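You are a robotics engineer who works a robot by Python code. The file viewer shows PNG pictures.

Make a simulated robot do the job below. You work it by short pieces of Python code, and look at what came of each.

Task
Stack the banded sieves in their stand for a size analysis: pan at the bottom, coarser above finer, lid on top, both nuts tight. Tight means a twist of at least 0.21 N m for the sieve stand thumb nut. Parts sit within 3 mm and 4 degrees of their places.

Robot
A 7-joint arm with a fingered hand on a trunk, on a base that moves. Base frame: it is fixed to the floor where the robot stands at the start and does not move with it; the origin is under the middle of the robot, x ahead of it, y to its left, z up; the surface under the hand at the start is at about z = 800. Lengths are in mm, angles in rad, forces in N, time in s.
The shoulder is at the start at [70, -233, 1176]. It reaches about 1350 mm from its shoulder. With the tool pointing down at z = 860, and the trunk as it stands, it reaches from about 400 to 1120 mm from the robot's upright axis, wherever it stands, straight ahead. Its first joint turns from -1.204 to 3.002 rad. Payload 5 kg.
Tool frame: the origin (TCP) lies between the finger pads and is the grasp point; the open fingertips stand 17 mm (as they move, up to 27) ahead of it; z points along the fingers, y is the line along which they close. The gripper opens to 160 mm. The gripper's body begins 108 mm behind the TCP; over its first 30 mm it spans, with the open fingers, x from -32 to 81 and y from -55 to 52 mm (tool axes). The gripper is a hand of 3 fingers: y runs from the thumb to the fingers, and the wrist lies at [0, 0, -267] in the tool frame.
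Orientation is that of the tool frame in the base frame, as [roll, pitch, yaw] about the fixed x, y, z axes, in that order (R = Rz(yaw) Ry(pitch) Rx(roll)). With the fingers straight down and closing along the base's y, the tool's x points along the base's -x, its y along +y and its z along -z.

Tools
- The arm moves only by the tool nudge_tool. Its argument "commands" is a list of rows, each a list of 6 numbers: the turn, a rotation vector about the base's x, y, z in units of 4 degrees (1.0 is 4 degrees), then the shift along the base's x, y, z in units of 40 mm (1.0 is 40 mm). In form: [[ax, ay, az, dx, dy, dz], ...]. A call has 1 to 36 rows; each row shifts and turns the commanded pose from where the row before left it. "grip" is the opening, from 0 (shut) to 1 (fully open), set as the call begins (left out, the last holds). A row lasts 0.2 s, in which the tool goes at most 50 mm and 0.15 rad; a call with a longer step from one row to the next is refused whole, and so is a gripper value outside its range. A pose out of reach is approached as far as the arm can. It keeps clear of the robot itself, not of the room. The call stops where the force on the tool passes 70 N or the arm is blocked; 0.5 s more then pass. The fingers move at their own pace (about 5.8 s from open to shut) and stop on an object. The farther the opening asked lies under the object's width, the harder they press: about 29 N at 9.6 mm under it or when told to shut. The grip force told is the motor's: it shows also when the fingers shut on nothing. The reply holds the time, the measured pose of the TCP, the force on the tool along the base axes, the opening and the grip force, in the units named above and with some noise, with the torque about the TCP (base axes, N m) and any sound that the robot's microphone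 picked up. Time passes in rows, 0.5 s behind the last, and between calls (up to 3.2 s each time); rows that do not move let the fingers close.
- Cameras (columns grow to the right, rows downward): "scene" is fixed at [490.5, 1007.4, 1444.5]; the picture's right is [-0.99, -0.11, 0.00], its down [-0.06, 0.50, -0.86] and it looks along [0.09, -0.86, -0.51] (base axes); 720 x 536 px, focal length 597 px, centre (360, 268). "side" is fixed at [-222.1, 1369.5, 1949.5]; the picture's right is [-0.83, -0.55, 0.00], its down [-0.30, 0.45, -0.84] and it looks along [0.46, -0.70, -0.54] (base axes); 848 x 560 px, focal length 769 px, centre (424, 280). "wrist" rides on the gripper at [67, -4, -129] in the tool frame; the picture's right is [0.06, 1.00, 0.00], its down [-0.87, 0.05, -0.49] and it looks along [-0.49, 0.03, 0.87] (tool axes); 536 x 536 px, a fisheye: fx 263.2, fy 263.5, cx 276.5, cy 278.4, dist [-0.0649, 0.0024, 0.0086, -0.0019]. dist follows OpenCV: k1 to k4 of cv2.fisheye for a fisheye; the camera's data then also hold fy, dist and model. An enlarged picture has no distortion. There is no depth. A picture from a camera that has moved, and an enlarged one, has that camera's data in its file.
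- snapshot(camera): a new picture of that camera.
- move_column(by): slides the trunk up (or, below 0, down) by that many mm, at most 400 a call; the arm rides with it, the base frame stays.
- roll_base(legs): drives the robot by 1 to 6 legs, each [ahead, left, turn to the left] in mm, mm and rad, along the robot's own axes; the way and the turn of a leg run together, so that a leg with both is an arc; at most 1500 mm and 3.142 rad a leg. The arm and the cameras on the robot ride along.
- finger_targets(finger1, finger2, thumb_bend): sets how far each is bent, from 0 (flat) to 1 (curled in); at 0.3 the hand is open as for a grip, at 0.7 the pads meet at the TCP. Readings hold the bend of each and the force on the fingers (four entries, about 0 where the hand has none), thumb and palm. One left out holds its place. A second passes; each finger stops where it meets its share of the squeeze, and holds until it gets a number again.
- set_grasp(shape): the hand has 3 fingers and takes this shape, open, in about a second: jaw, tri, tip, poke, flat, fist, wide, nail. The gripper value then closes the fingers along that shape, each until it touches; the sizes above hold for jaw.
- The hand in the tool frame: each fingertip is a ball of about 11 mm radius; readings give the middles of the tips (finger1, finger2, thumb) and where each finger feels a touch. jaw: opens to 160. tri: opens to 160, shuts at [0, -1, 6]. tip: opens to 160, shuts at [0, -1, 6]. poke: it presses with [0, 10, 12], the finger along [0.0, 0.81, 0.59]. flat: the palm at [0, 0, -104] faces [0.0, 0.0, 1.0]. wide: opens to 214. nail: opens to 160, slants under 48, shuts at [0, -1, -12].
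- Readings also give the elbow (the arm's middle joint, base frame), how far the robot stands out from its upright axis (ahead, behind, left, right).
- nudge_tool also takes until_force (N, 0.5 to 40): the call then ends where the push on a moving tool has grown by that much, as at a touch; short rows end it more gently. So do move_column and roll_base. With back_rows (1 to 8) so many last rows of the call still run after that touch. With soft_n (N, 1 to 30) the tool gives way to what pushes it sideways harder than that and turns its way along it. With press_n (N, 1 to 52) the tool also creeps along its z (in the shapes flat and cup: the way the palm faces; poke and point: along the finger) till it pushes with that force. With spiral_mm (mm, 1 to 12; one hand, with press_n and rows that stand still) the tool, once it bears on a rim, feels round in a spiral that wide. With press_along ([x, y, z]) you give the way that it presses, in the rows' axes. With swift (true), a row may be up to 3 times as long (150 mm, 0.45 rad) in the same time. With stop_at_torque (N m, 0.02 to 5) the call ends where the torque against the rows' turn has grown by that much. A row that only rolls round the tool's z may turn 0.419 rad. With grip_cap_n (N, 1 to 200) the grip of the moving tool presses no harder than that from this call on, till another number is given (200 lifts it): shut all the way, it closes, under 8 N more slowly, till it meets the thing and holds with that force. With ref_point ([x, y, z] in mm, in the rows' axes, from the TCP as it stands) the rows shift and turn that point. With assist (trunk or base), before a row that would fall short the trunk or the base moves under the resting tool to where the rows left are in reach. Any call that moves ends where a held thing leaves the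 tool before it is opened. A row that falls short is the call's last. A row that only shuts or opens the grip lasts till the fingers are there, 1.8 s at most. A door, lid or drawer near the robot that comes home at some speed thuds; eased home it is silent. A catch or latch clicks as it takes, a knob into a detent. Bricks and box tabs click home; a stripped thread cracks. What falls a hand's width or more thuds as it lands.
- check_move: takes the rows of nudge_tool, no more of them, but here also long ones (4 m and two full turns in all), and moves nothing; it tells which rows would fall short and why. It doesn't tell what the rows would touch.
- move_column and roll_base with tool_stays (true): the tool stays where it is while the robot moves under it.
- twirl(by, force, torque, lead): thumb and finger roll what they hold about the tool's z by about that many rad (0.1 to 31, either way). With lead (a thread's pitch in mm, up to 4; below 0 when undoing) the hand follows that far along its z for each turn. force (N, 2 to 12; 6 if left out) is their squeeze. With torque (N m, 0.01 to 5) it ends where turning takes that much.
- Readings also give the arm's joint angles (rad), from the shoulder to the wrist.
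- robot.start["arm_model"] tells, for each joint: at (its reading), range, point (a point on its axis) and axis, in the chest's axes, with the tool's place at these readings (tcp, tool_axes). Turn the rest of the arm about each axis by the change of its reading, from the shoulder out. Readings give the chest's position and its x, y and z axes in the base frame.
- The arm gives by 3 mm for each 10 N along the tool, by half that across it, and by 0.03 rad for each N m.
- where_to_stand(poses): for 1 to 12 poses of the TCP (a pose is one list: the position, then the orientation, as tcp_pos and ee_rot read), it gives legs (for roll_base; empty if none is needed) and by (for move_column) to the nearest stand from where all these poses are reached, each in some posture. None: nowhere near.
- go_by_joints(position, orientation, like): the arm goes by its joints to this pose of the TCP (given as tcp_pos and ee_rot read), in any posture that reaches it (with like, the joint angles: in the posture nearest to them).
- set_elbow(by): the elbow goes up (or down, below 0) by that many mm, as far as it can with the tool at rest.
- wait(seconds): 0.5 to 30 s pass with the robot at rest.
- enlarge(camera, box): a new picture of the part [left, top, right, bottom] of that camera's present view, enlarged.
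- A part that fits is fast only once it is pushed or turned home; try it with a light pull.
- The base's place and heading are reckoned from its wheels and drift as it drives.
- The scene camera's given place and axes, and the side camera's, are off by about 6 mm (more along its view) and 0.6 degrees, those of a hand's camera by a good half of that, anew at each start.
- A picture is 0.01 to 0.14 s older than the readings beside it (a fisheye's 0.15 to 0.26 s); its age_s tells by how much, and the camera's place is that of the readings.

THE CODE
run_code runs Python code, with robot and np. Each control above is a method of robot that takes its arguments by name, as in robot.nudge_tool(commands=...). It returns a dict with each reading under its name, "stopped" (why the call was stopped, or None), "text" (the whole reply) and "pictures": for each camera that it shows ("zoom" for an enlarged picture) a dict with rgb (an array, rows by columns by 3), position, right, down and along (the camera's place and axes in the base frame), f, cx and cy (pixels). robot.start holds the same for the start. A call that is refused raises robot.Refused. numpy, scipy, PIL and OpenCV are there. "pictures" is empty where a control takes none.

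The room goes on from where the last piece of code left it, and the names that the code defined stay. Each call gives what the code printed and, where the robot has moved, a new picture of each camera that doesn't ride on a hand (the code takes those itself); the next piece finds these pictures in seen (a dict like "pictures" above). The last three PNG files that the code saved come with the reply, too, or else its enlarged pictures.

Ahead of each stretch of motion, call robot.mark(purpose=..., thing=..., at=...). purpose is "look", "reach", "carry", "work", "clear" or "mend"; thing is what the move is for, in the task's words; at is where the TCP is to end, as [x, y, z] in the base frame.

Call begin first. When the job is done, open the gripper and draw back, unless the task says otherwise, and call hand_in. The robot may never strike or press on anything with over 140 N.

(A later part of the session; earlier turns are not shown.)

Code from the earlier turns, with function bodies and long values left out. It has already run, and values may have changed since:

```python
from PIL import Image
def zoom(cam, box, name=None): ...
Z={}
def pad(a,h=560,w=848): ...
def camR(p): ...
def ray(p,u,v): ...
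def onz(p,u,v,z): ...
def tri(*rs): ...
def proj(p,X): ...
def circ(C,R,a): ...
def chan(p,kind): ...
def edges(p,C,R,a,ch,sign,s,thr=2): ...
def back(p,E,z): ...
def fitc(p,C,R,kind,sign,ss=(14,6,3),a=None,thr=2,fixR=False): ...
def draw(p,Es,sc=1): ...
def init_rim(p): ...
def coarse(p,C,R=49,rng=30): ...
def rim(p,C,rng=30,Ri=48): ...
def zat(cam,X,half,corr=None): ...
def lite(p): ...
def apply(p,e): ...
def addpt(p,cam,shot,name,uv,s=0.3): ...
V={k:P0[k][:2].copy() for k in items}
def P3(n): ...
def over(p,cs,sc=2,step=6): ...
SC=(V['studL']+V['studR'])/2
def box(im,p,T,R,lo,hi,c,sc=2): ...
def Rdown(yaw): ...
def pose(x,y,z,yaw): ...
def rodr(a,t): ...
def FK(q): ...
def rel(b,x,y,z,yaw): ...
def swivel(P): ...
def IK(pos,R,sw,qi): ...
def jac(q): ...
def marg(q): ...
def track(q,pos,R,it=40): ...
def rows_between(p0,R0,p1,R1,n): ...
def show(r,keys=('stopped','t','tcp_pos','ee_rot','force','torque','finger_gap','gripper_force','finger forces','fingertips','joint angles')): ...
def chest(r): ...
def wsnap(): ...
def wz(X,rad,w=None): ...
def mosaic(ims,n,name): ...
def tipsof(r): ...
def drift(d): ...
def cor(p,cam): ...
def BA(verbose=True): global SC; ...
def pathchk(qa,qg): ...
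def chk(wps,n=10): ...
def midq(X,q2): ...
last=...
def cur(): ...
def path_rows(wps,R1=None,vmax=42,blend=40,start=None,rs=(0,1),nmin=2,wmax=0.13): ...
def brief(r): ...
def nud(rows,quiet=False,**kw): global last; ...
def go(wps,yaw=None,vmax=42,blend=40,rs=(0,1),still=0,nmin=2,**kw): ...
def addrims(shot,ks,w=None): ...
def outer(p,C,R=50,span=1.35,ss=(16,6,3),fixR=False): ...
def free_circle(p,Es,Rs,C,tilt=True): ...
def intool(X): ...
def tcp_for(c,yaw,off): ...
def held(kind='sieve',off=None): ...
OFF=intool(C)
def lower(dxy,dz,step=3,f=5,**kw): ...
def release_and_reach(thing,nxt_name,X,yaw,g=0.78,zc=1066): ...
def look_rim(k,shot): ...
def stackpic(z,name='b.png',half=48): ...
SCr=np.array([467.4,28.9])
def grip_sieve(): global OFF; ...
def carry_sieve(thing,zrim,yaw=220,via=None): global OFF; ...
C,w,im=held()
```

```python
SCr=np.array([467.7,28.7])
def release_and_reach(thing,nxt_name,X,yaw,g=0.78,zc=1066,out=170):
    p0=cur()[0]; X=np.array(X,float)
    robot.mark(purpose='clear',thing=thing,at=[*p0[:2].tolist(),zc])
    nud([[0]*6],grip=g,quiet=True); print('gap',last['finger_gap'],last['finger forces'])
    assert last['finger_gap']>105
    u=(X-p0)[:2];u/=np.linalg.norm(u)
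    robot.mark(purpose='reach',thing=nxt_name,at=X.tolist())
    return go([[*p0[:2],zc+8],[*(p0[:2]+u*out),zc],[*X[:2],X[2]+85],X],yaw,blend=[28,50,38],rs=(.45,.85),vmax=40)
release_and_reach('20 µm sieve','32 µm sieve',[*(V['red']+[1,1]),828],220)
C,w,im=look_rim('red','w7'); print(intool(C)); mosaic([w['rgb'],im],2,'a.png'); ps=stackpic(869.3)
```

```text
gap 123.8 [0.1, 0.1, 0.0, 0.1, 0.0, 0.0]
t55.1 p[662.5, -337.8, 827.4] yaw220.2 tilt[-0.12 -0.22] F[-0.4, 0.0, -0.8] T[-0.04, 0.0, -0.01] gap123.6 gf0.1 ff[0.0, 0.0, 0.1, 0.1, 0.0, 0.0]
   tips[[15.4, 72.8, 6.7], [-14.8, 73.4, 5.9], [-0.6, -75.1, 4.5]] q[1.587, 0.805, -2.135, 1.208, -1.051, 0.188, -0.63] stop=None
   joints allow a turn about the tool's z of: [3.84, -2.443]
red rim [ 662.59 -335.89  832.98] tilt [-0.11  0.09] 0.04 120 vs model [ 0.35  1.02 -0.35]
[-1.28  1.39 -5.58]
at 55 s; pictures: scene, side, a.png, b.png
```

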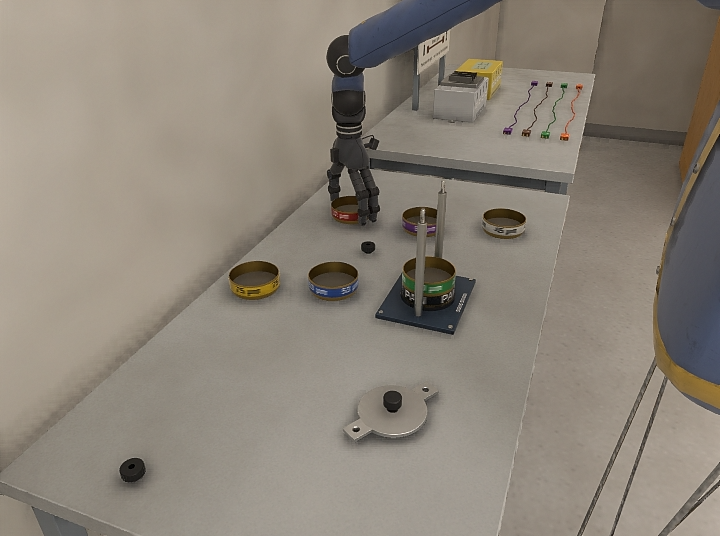

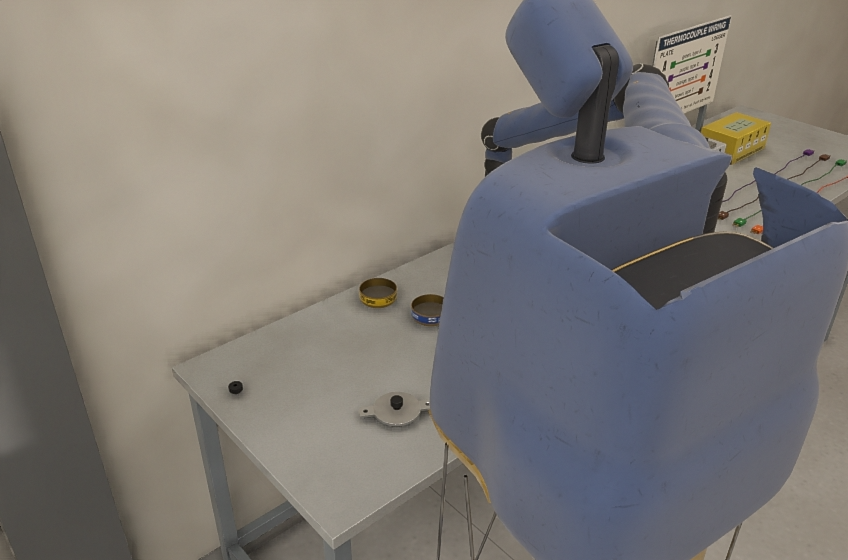

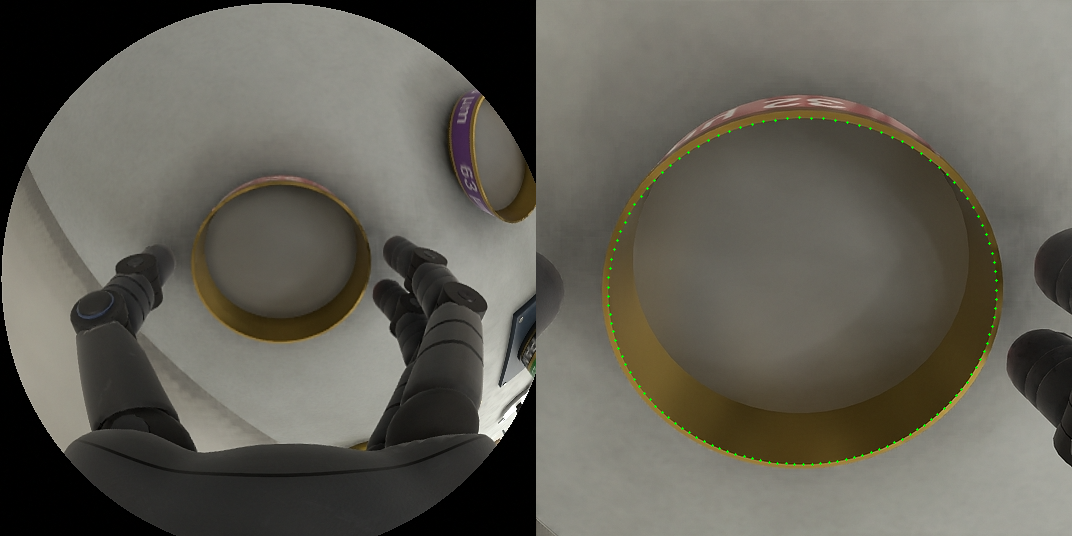

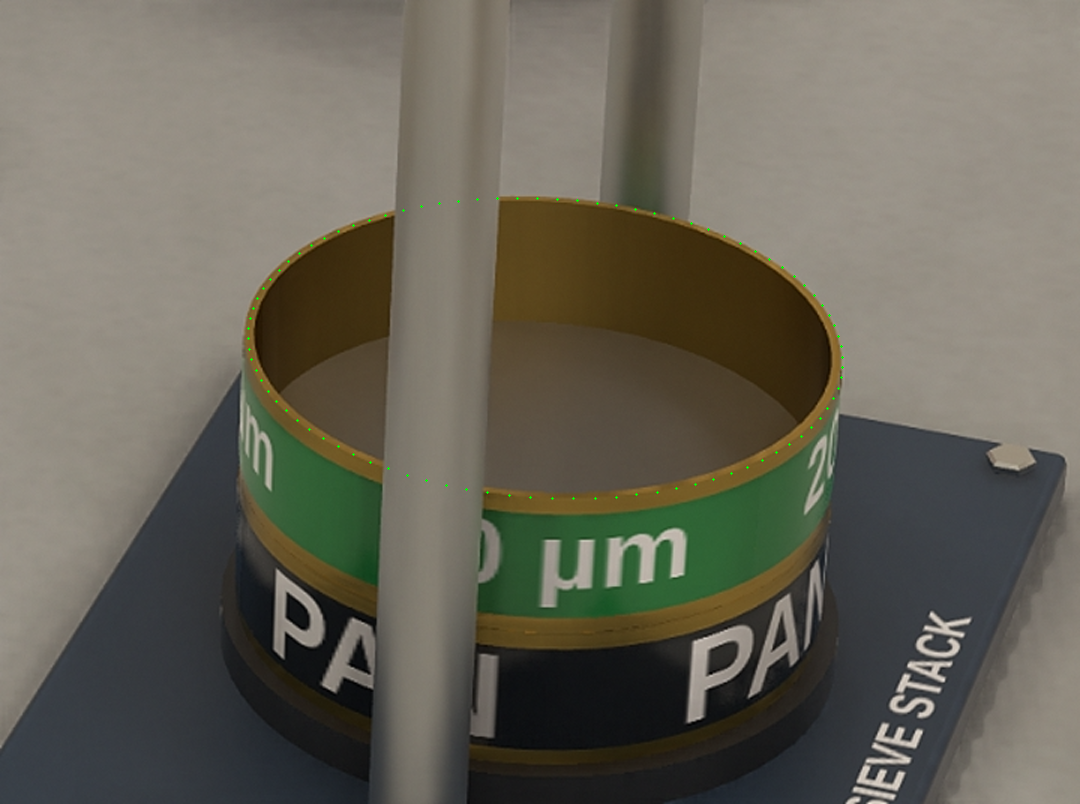

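```python
def set_sieve(thing,zrim,yaw=220):
    grip_sieve()
    C=carry_sieve(thing,zrim,yaw)
    assert not last['stopped'] and np.linalg.norm(C[:2]-SCr)<4 and np.linalg.norm(last['force'])<4
    lower((SCr-C[:2])*0.8,18)
    C,w,im=held(); print('seat dz',C[2]-zrim); stackpic(zrim)
set_sieve('32 µm sieve',895.3)
```

```text
t56.6 p[662.7, -337.6, 827.3] yaw220.2 tilt[-0.04 -0.31] F[-0.1, -0.3, 0.4] T[-0.01, -0.03, 0.01] gap89.9 gf16.0 ff[8.5, 9.1, 0.0, 0.0, 17.1, 0.0]
   tips[[15.3, 54.1, 5.9], [-15.2, 52.8, 5.5], [-0.8, -59.3, 4.9]] q[1.587, 0.806, -2.135, 1.211, -1.049, 0.185, -0.628] stop=None
   mean force: [-0.13, 0.21, 0.21]
   touch: [[14.0, 46.4, 6.3], [-13.0, 45.4, 6.0], [1.1, -52.5, 5.2]]
   joints allow a turn about the tool's z of: [3.84, -2.443]
held rim [ 665.12 -338.    834.54] tilt [ 0.1  -0.18] sd 0.04 113 tool [-1.57 -1.89 -7.24]
t61.3 p[464.8, 31.3, 903.3] yaw220.2 tilt[-0.23 -0.17] F[0.1, -0.4, -2.4] T[0.02, -0.01, -0.01] gap89.3 gf13.5 ff[7.0, 7.1, 0.0, 0.1, 13.9, 0.0]
   tips[[14.7, 52.9, 6.7], [-15.2, 52.8, 5.5], [-0.5, -61.1, 5.2]] q[1.752, 0.878, -2.187, 2.25, -1.129, -0.199, 0.213] stop=None
   touch: [[14.0, 44.5, 5.9], [-14.0, 45.0, 5.8], [3.4, -52.2, 4.5]]
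   joints allow a turn about the tool's z of: [2.793, -3.142]
held rim [466.02  30.3  912.43] tilt [ 0.27 -0.08] sd 0.03 113 tool [-0.24 -1.55 -9.13]
err [-1.68  1.6 ]
t63.1 p[466.0, 28.9, 889.5] yaw220.1 tilt[-0.12 -0.22] F[0.7, 1.9, 0.4] T[-0.04, -0.04, -0.02] gap89.2 gf13.9 ff[7.3, 7.5, 0.0, 0.0, 14.3, 0.0]
   tips[[14.7, 52.9, 6.7], [-15.2, 52.8, 5.5], [-0.5, -61.1, 5.2]] q[1.726, 0.876, -2.189, 2.234, -1.115, -0.222, 0.195] stop=stopped in row 6: the force on the tool changed by as much as was asked; the commanded pose now lies on the row's line, as far along as the tool got
   touch: [[14.1, 45.8, 6.1], [-13.2, 44.4, 5.9], [2.0, -51.8, 4.6]]
   joints allow a turn about the tool's z of: [2.793, -3.142]
   stopped in row 6: the force on the tool changed by as much as was asked; the commanded pose now lies on the row's line, as far along as the tool got
held rim [467.1   28.62 896.07] tilt [0.06 0.01] sd 0.04 114 tool [-0.63 -0.93 -6.58]
seat dz 0.7749085185965896
at 63 s; pictures: scene, side, a.png, b.png
```

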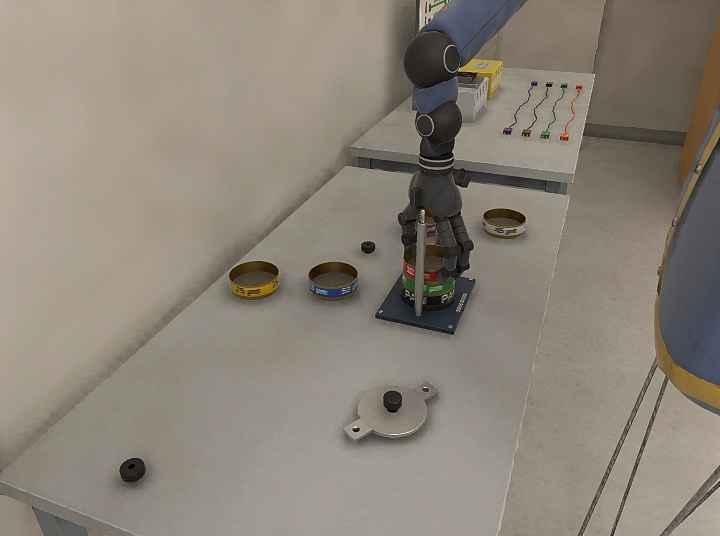

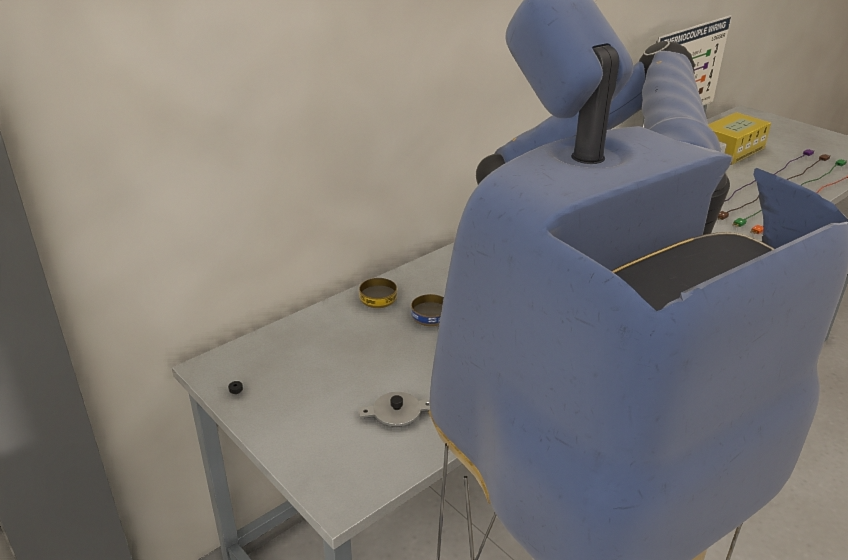

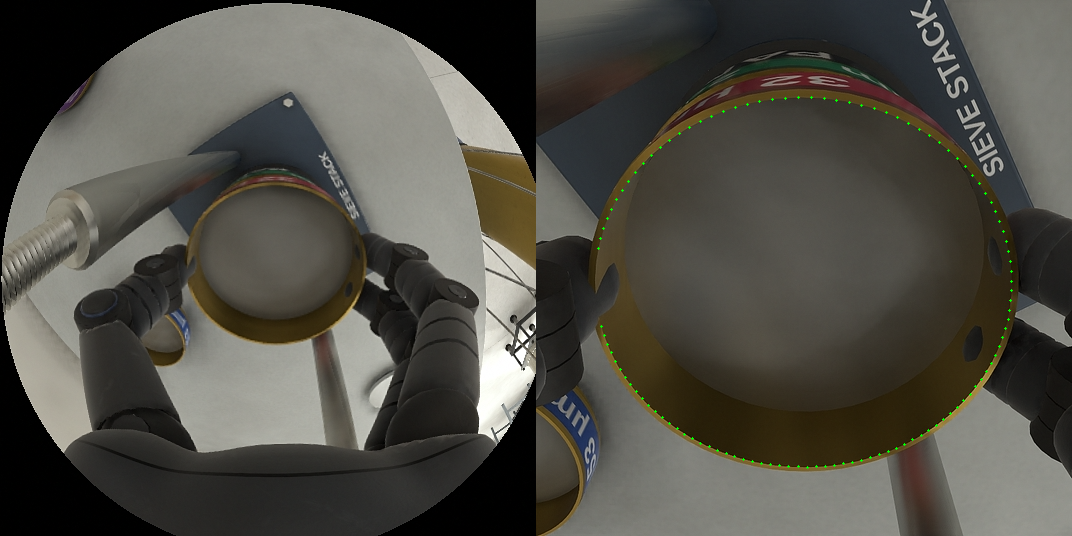

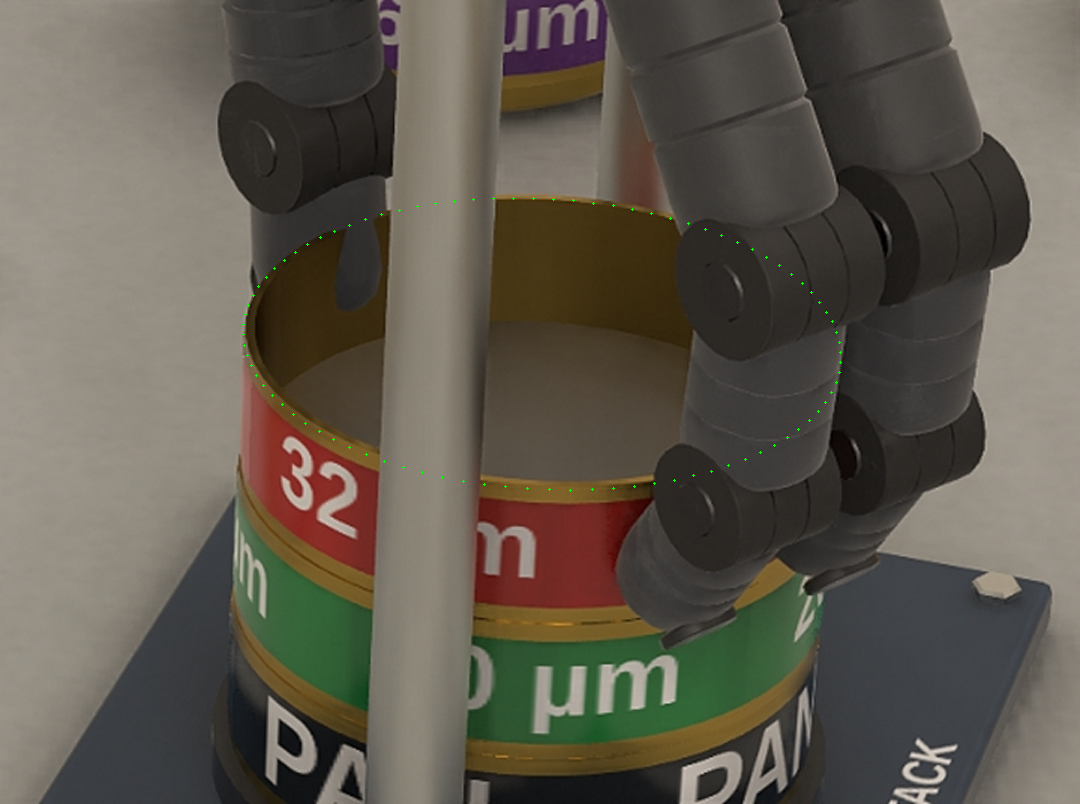

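```python
p0=cur()[0]; X=np.array([*(V['white']+[0.5,1.5]),828]); u=(X-p0)[:2];u/=np.linalg.norm(u); R=Rdown(220)
t=chk([([*p0[:2],1074],R),([*(p0[:2]+u*170),1066],R),([*X[:2],913],R),(X,R),([*X[:2],890],R),([*(p0[:2]+u*165),1076],R),([*p0[:2],1080],R),([*p0[:2],915],R)],4); print(t)
if t.startswith('every'):
    release_and_reach('32 µm sieve','45 µm sieve',X,220,out=150)
    C,w,im=look_rim('white','w8'); print(intool(C)); mosaic([w['rgb'],im],2,'a.png'); ps=stackpic(895.3)
```

```text
every row is in reach
gap 122.8 [0.0, 0.0, 0.0, 0.0, 0.1, 0.1]
t69.2 p[291.1, -293.7, 827.3] yaw219.9 tilt[-0.09  0.19] F[-0.7, -0.8, -0.2] T[0.01, 0.02, 0.0] gap122.8 gf0.0 ff[0.0, 0.0, 0.1, 0.0, 0.0, 0.0]
   tips[[15.5, 72.9, 7.1], [-15.1, 72.4, 6.6], [0.1, -74.0, 5.4]] q[1.742, 1.471, -2.26, 1.911, -1.073, -0.154, -0.679] stop=None
   joints allow a turn about the tool's z of: [3.665, -2.269]
white rim [ 292.79 -290.02  834.59] tilt [-0.24 -0.12] 0.03 120 vs model [1.06 3.56 1.26]
[-3.67  1.76 -7.28]
at 69 s; pictures: scene, side, a.png, b.png
```

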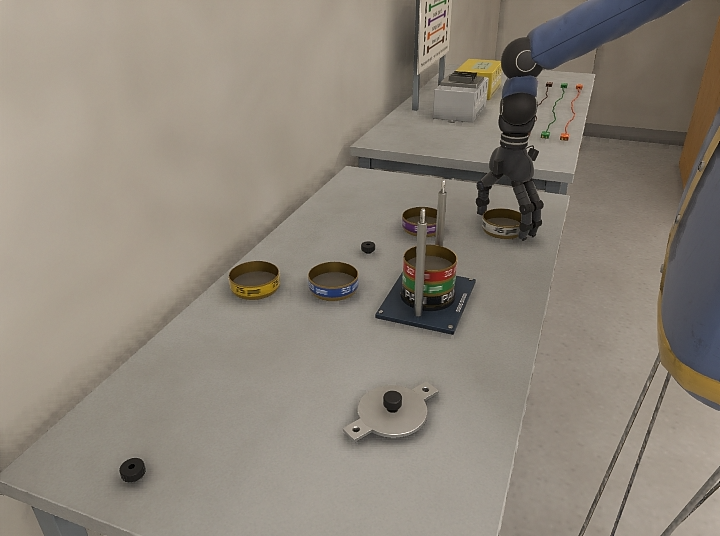

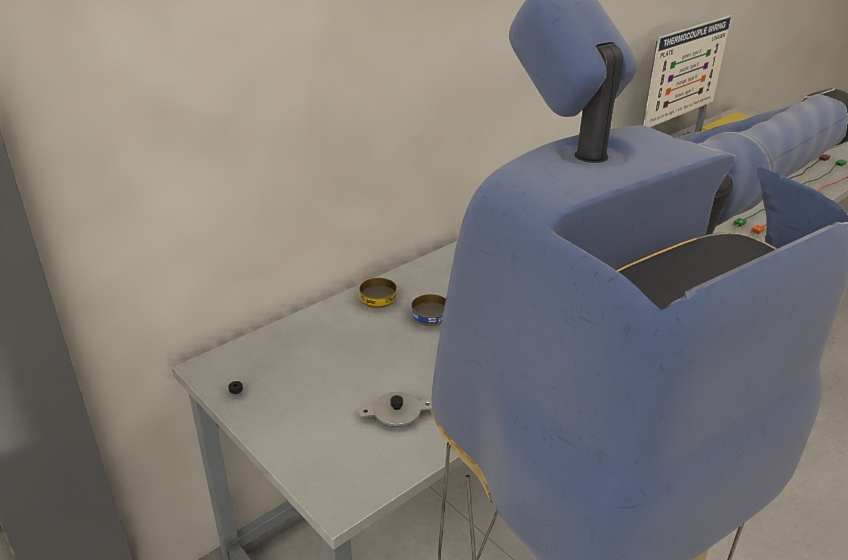

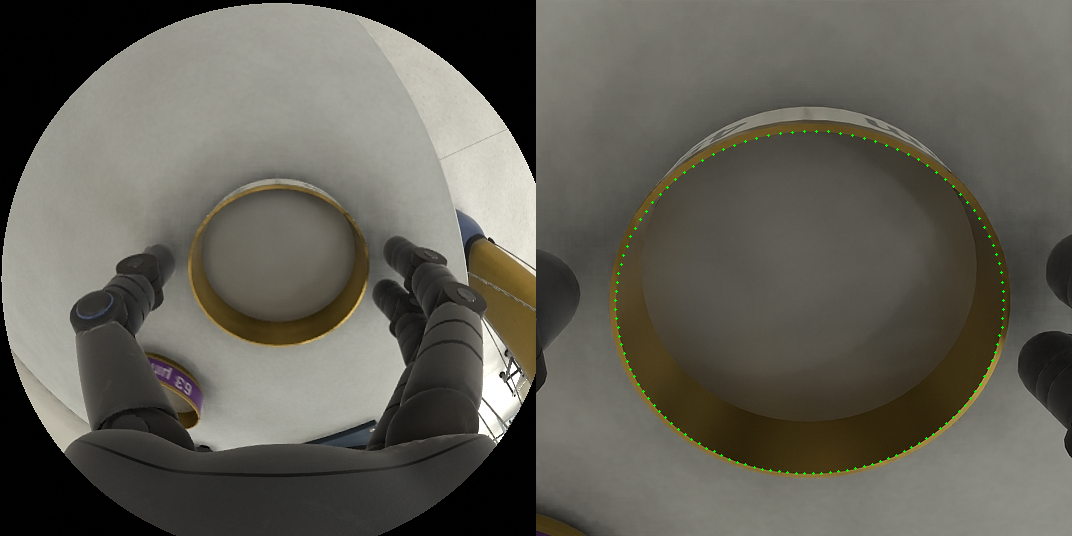

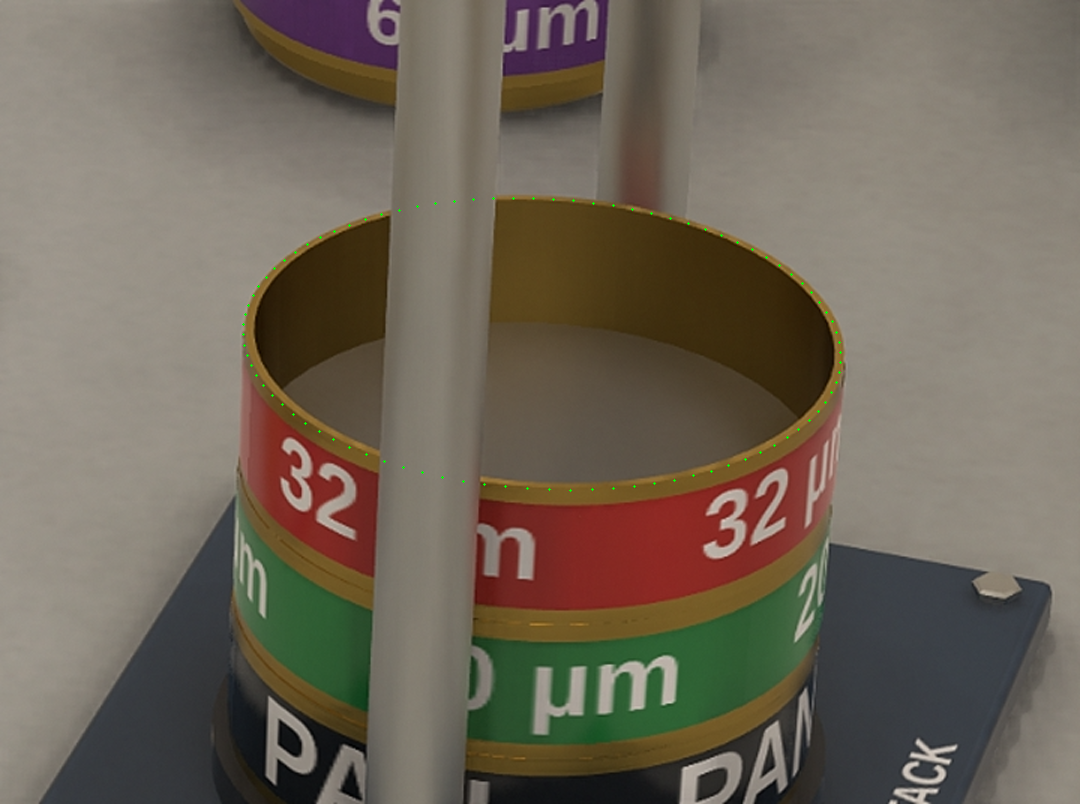

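```python
SCr=np.array([467.4,28.7])
p0=cur()[0];u=(p0[:2]-SCr);u/=np.linalg.norm(u);R=Rdown(220)
t=chk([(p0+[0,0,60],R),([*(SCr+u*165),1076],R),([*SCr,1080],R),([*SCr,915],R)],7); print(t)
if t.startswith('every'): set_sieve('45 µm sieve',921.3)
```

```text
every row is in reach
t70.6 p[291.6, -293.7, 827.6] yaw219.9 tilt[-0.01  0.11] F[-1.4, 0.2, 0.4] T[-0.07, -0.05, -0.05] gap90.7 gf17.8 ff[7.3, 8.0, 0.1, 0.0, 15.0, 0.0]
   tips[[15.3, 53.9, 6.7], [-14.2, 53.8, 5.7], [-0.3, -59.8, 4.3]] q[1.742, 1.473, -2.26, 1.913, -1.072, -0.155, -0.679] stop=None
   mean force: [-0.17, 0.2, 0.12]
   touch: [[13.4, 46.4, 6.2], [-13.9, 45.8, 5.9], [-1.5, -51.2, 4.5]]
   joints allow a turn about the tool's z of: [3.665, -2.269]
held rim [ 293.07 -292.85  835.47] tilt [-0.03 -0.15] sd 0.05 116 tool [-1.68 -0.28 -7.87]
t75.0 p[468.4, 27.9, 930.0] yaw219.9 tilt[0.07 0.18] F[0.1, -0.2, -1.9] T[0.01, -0.01, -0.01] gap90.0 gf17.1 ff[8.0, 8.6, 0.1, 0.1, 16.9, 0.0]
   tips[[15.7, 53.1, 5.8], [-14.2, 53.8, 5.7], [-0.3, -59.8, 4.3]] q[1.768, 0.904, -2.133, 2.267, -1.178, -0.162, 0.223] stop=None
   touch: [[12.8, 46.2, 6.7], [-13.7, 46.3, 7.5], [-0.8, -51.0, 5.6]]
   joints allow a turn about the tool's z of: [2.793, -3.142]
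held rim [469.67  27.05 936.92] tilt [ 0.29 -0.18] sd 0.05 114 tool [-0.45 -1.46 -6.93]
err [ 2.27 -1.65]
t76.9 p[464.6, 29.0, 915.1] yaw219.9 tilt[0.11 0.14] F[0.7, -0.4, -2.0] T[-0.05, -0.04, -0.02] gap89.7 gf16.4 ff[7.4, 8.2, 0.0, 0.0, 15.6, 0.1]
   tips[[15.7, 53.1, 5.8], [-14.2, 53.8, 5.7], [-0.3, -59.8, 4.3]] q[1.742, 0.904, -2.136, 2.262, -1.166, -0.188, 0.215] stop=stopped in row 6: the force on the tool changed by as much as was asked; the commanded pose now lies on the row's line, as far along as the tool got
   touch: [[13.0, 45.3, 5.3], [-13.1, 46.0, 5.7], [-0.5, -50.7, 5.7]]
   joints allow a turn about the tool's z of: [2.793, -3.142]
   stopped in row 6: the force on the tool changed by as much as was asked; the commanded pose now lies on the row's line, as far along as the tool got
held rim [466.4   28.92 923.67] tilt [0.01 0.04] sd 0.06 115 tool [-1.35 -1.21 -8.57]
seat dz 2.368951643720038
at 77 s; pictures: scene, side, a.png, b.png
```

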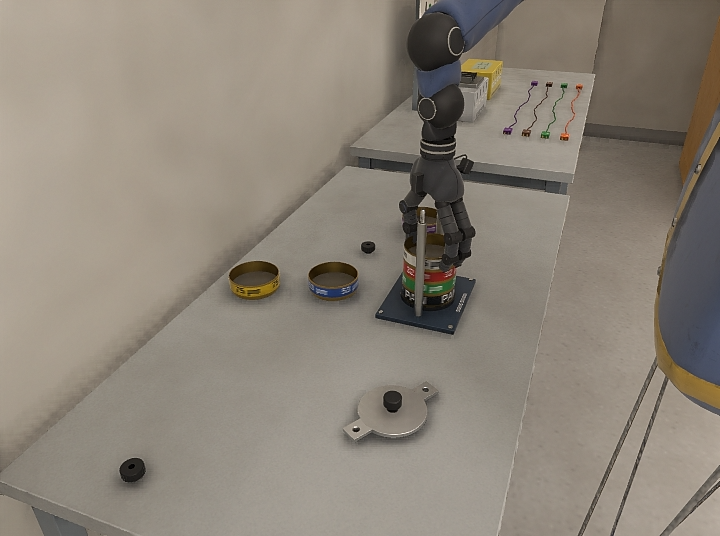

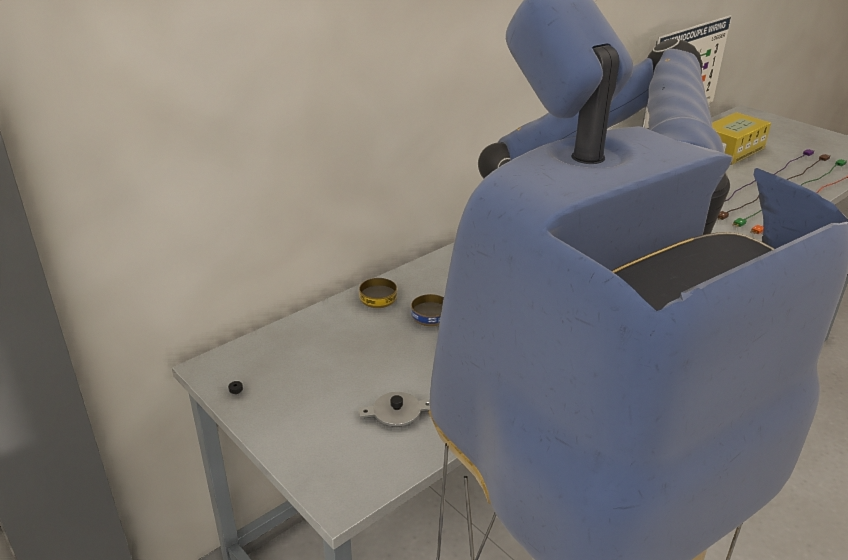

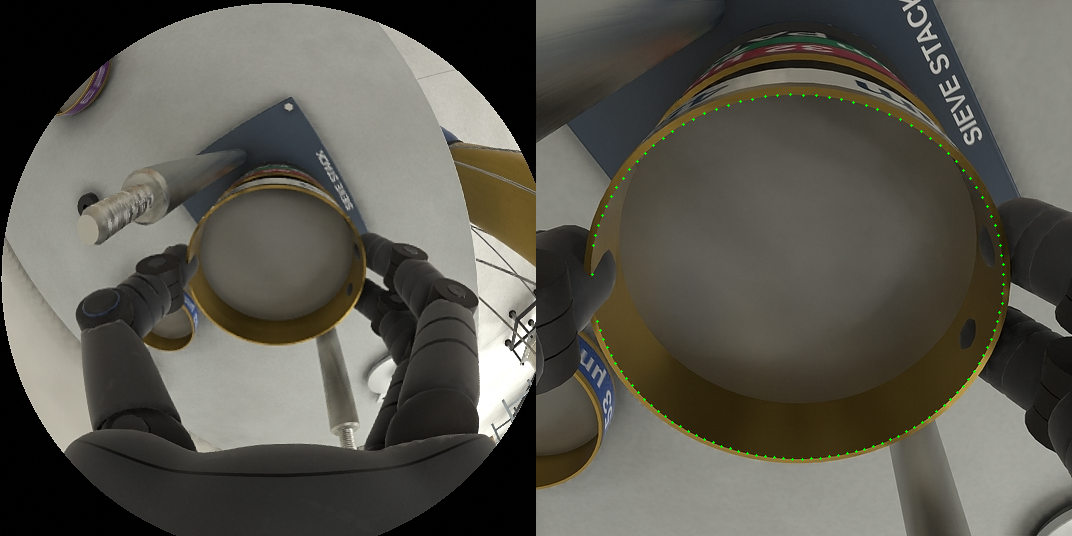

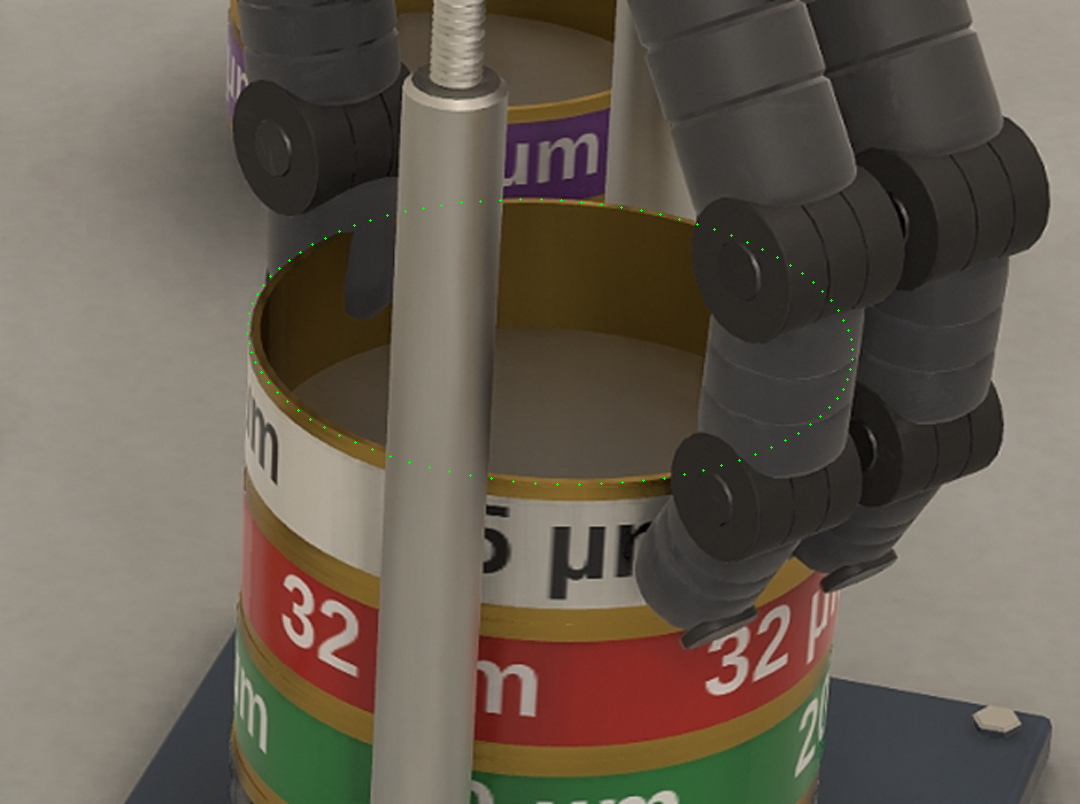

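```python
release_and_reach('45 µm sieve','53 µm sieve',[*(V['blue']+[0.3,1.8]),828],220,out=140)
C,w,im=look_rim('blue','w9'); print(intool(C)); mosaic([w['rgb'],im],2,'a.png'); ps=stackpic(921.3)
```

```text
gap 123.5 [0.1, 0.1, 0.0, 0.0, 0.0, 0.0]
t81.9 p[655.5, 3.4, 829.9] yaw220.3 tilt[-0.18  0.04] F[0.2, 0.0, 0.2] T[-0.03, 0.0, -0.01] gap124.0 gf0.1 ff[0.1, 0.1, 0.0, 0.1, 0.0, 0.1]
   tips[[15.1, 73.2, 6.6], [-15.0, 71.8, 7.0], [-0.3, -74.7, 5.2]] q[1.634, 0.642, -2.149, 1.768, -1.033, -0.056, 0.014] stop=None
   joints allow a turn about the tool's z of: [3.142, -3.142]
blue rim [657.49   4.64 832.3 ] tilt [-0.12  0.04] 0.03 120 vs model [ 0.86  0.97 -1.03]
[-2.32 -0.33 -2.4 ]
at 82 s; pictures: scene, side, a.png, b.png
```

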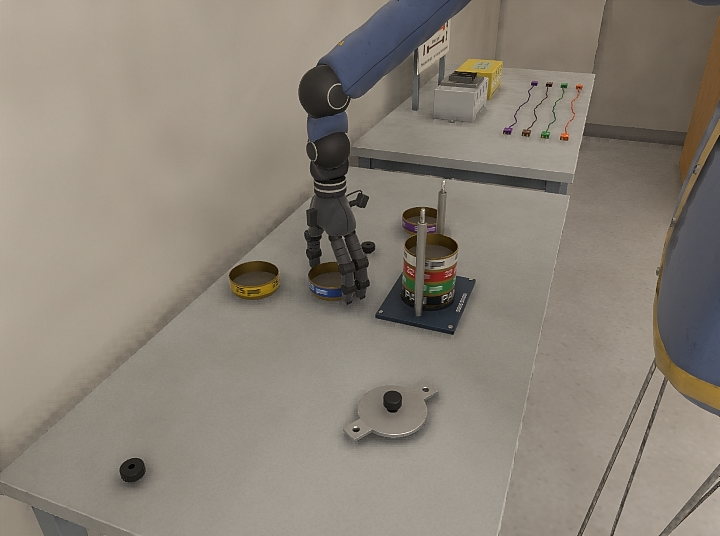

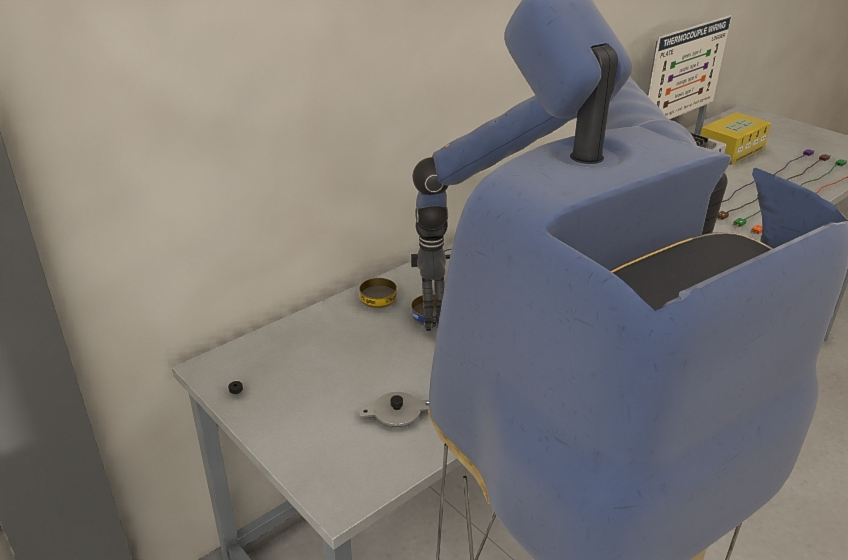

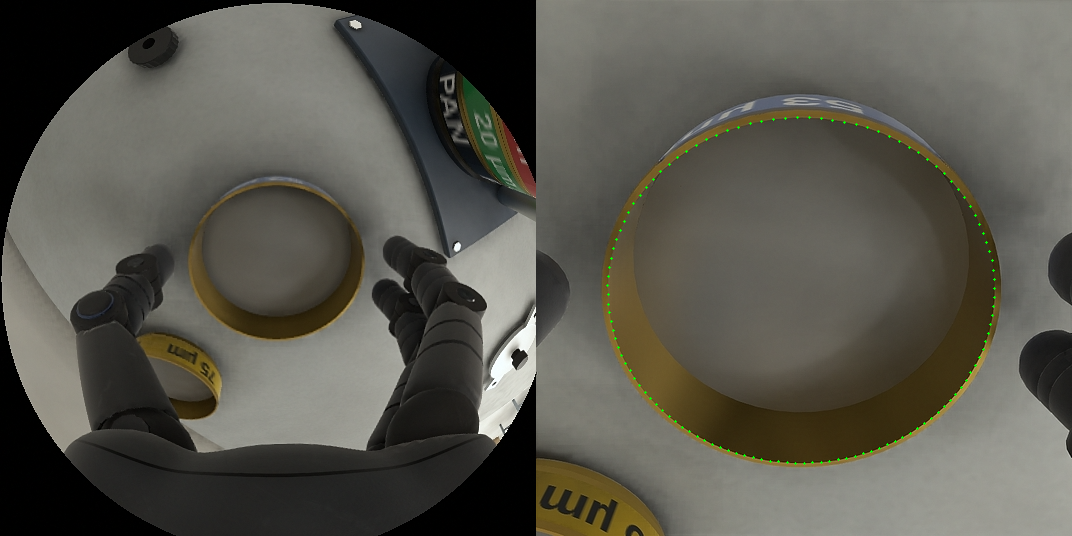

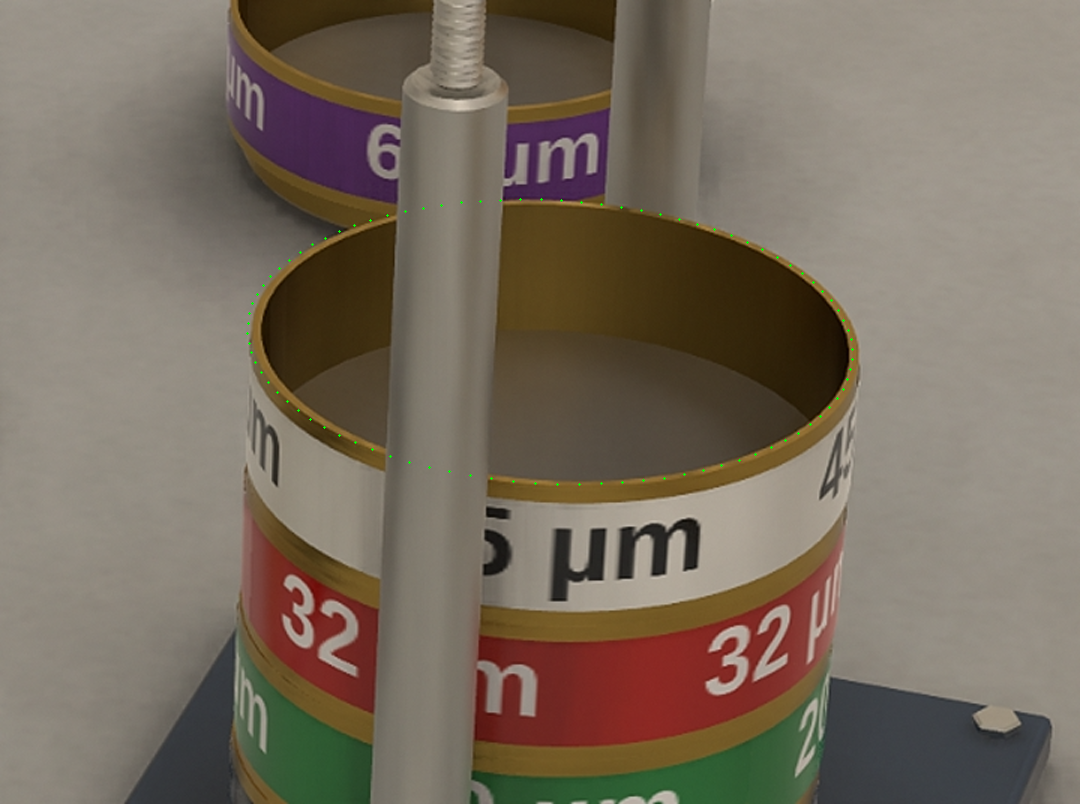

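```python
for i in range(6):
    r=robot.snapshot(camera='wrist'); p=r['pictures']['wrist']; print([k for k in r if k not in ('pictures','text')] if i==0 else '',p['position'],np.array(p['along'])*100,r.get('tcp_pos'))
print(r['text']); print(last['pictures'].keys())
```

```text
['stopped', 'taken'] [607.3 -41.1 958.2] [ 35.17  34.15 -87.16] None
 [607.3 -41.1 958.2] [ 35.17  34.15 -87.16] None
 [607.3 -41.1 958.2] [ 35.17  34.15 -87.16] None
 [607.3 -41.1 958.2] [ 35.17  34.15 -87.16] None
 [607.3 -41.1 958.2] [ 35.17  34.15 -87.16] None
 [607.3 -41.1 958.2] [ 35.17  34.15 -87.16] None
taken
dict_keys([])
at 82 s; pictures: none, as the robot has not moved
```

```python
CT=np.array([67,-4,-129.])
def tcp_from_cam(w): return np.array(w['position'])-cur()[1].apply(CT)
def intool(X): return cur()[1].inv().apply(np.array(X)-tcp_from_cam(wsnap()))
def set_sieve(thing,zrim,yaw=220):
    grip_sieve()
    C=carry_sieve(thing,zrim,yaw); C=(C+cur()[0]+cur()[1].apply(OFF))/2; print('err avg',C[:2]-SCr)
    assert not last['stopped'] and np.linalg.norm(C[:2]-SCr)<4 and np.linalg.norm(last['force'])<4
    lower((SCr-C[:2])*0.7,18)
    C,w,im=held(); print('seat dz',C[2]-zrim); stackpic(zrim)
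set_sieve('53 µm sieve',947.3)
```

```text
t83.6 p[655.4, 3.5, 829.8] yaw220.3 tilt[-0.1   0.11] F[-0.8, 0.4, -0.1] T[-0.04, 0.01, 0.0] gap89.4 gf14.9 ff[8.8, 8.1, 0.1, 0.0, 16.8, 0.0]
   tips[[14.9, 52.5, 5.9], [-14.4, 52.0, 6.4], [-0.4, -61.2, 5.1]] q[1.632, 0.642, -2.149, 1.77, -1.031, -0.058, 0.014] stop=None
   mean force: [-0.18, 0.15, 0.04]
   touch: [[14.6, 45.5, 5.6], [-13.2, 45.1, 6.1], [1.2, -51.8, 4.2]]
   joints allow a turn about the tool's z of: [3.142, -3.142]
held rim [658.6    3.83 834.89] tilt [0.01 0.  ] sd 0.05 113 tool [-1.28 -3.45 -5.89]
t87.2 p[463.8, 31.9, 956.3] yaw219.9 tilt[-0.26  0.13] F[0.2, 0.0, -0.6] T[0.0, 0.01, -0.01] gap89.3 gf13.5 ff[7.5, 7.0, 0.1, 0.1, 14.6, 0.0]
   tips[[14.9, 52.5, 5.9], [-14.4, 52.0, 6.4], [-0.4, -61.2, 5.1]] q[1.82, 0.902, -2.135, 2.299, -1.199, -0.122, 0.258] stop=None
   touch: [[14.5, 45.4, 5.0], [-12.1, 43.9, 5.7], [1.2, -52.3, 5.1]]
   joints allow a turn about the tool's z of: [2.793, -3.142]
held rim [467.24  30.43 961.05] tilt [0.02 0.02] sd 0.05 114 tool [-1.39 -3.83 -5.98]
err [-0.16  1.73]
err avg [-0.1   1.43]
t89.0 p[463.9, 30.3, 944.2] yaw219.9 tilt[-0.14  0.08] F[0.1, -0.6, -1.5] T[-0.08, -0.05, 0.02] gap89.2 gf13.8 ff[7.7, 7.4, 0.0, 0.1, 15.0, 0.0]
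   tips[[14.9, 52.5, 5.9], [-14.4, 52.0, 6.4], [-0.4, -61.2, 5.1]] q[1.796, 0.904, -2.136, 2.288, -1.189, -0.145, 0.244] stop=stopped in row 6: the force on the tool changed by as much as was asked; the commanded pose now lies on the row's line, as far along as the tool got
   touch: [[14.6, 45.5, 5.8], [-12.3, 43.9, 5.5], [1.7, -52.3, 4.8]]
   joints allow a turn about the tool's z of: [2.793, -3.142]
   stopped in row 6: the force on the tool changed by as much as was asked; the commanded pose now lies on the row's line, as far along as the tool got
held rim [467.54  29.17 949.91] tilt [-0.07  0.06] sd 0.05 114 tool [-1.24 -3.77 -6.08]
seat dz 2.6121617737376255
at 89 s; pictures: scene, side, a.png, b.png
```

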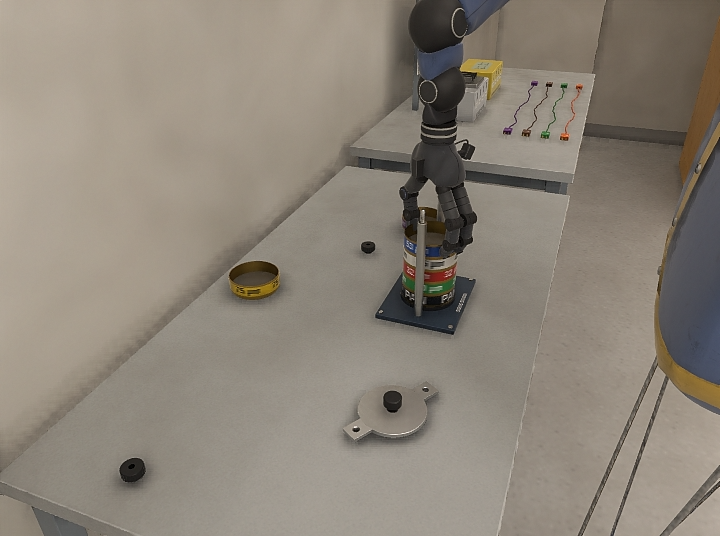

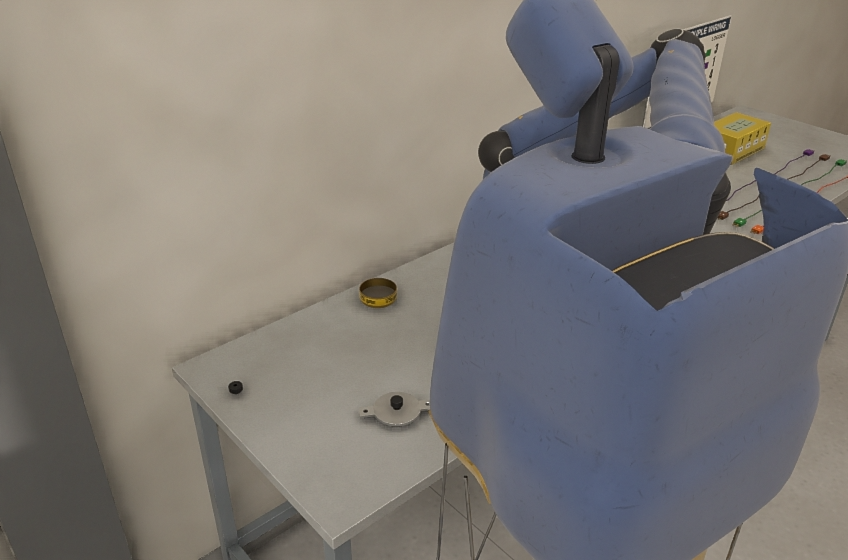

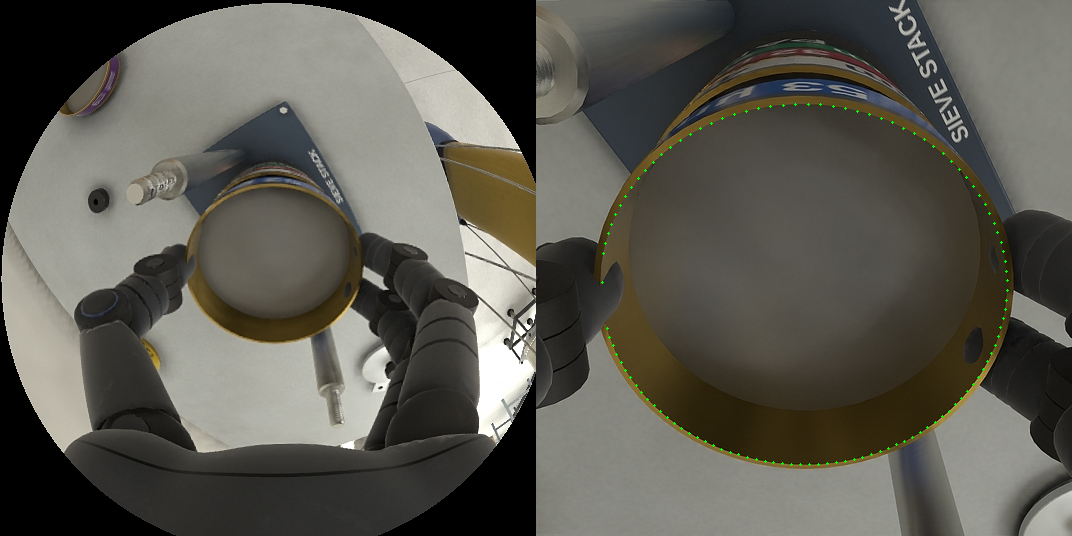

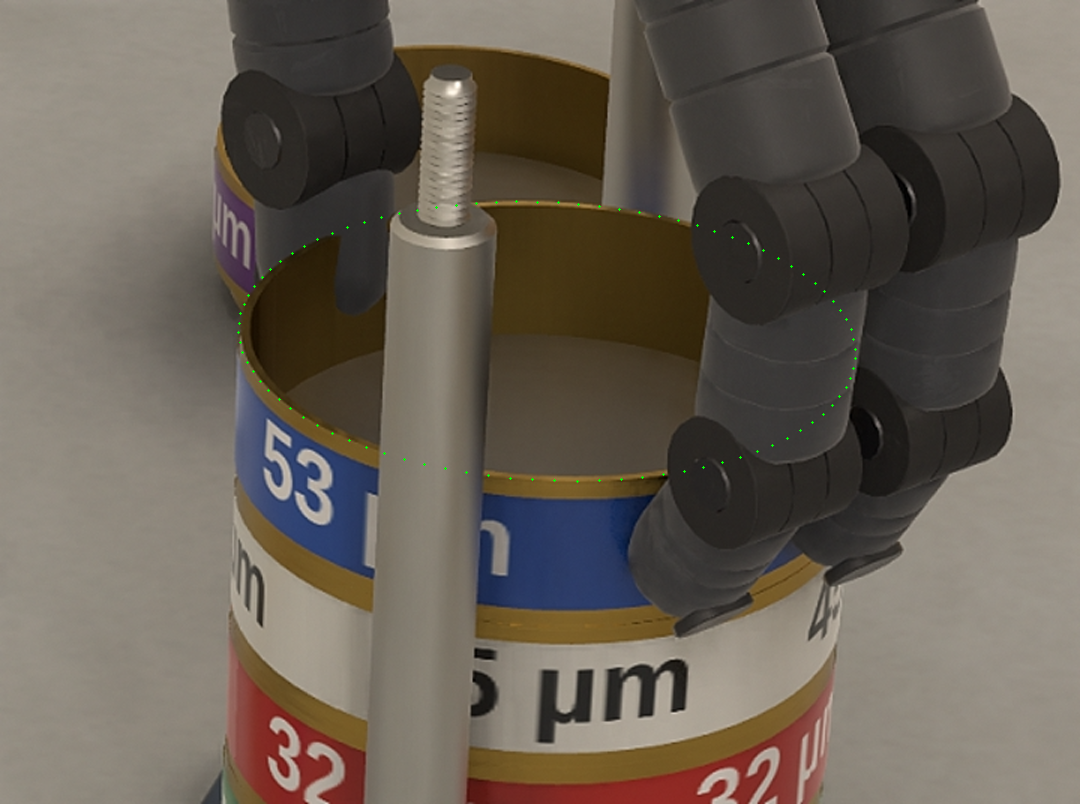

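```python
release_and_reach('53 µm sieve','63 µm sieve',[*(V['purple']+[1,2.5]),827.5],220,out=165)
C,w,im=look_rim('purple','w10'); o=intool(C); print(o); mosaic([w['rgb'],im],2,'a.png'); ps=stackpic(947.3)
```

```text
gap 124.1 [0.0, 0.0, 0.0, 0.0, 0.0, 0.0]
t94.5 p[481.3, -282.0, 824.3] yaw219.7 tilt[ 0.07 -0.36] F[0.5, -0.1, 0.5] T[-0.03, 0.03, 0.0] gap124.2 gf0.1 ff[0.0, 0.1, 0.0, 0.0, 0.0, 0.1]
   tips[[15.0, 71.9, 5.4], [-14.6, 72.5, 5.2], [-0.6, -74.6, 4.9]] q[1.656, 1.122, -2.178, 1.698, -1.038, -0.04, -0.518] stop=None
   joints allow a turn about the tool's z of: [3.491, -2.443]
purple rim [ 481.54 -283.84  833.47] tilt [-0.09 -0.01] 0.03 120 vs model [-1.13  1.29  0.14]
[-0.19 -1.84 -8.48]
at 94 s; pictures: scene, side, a.png, b.png
```

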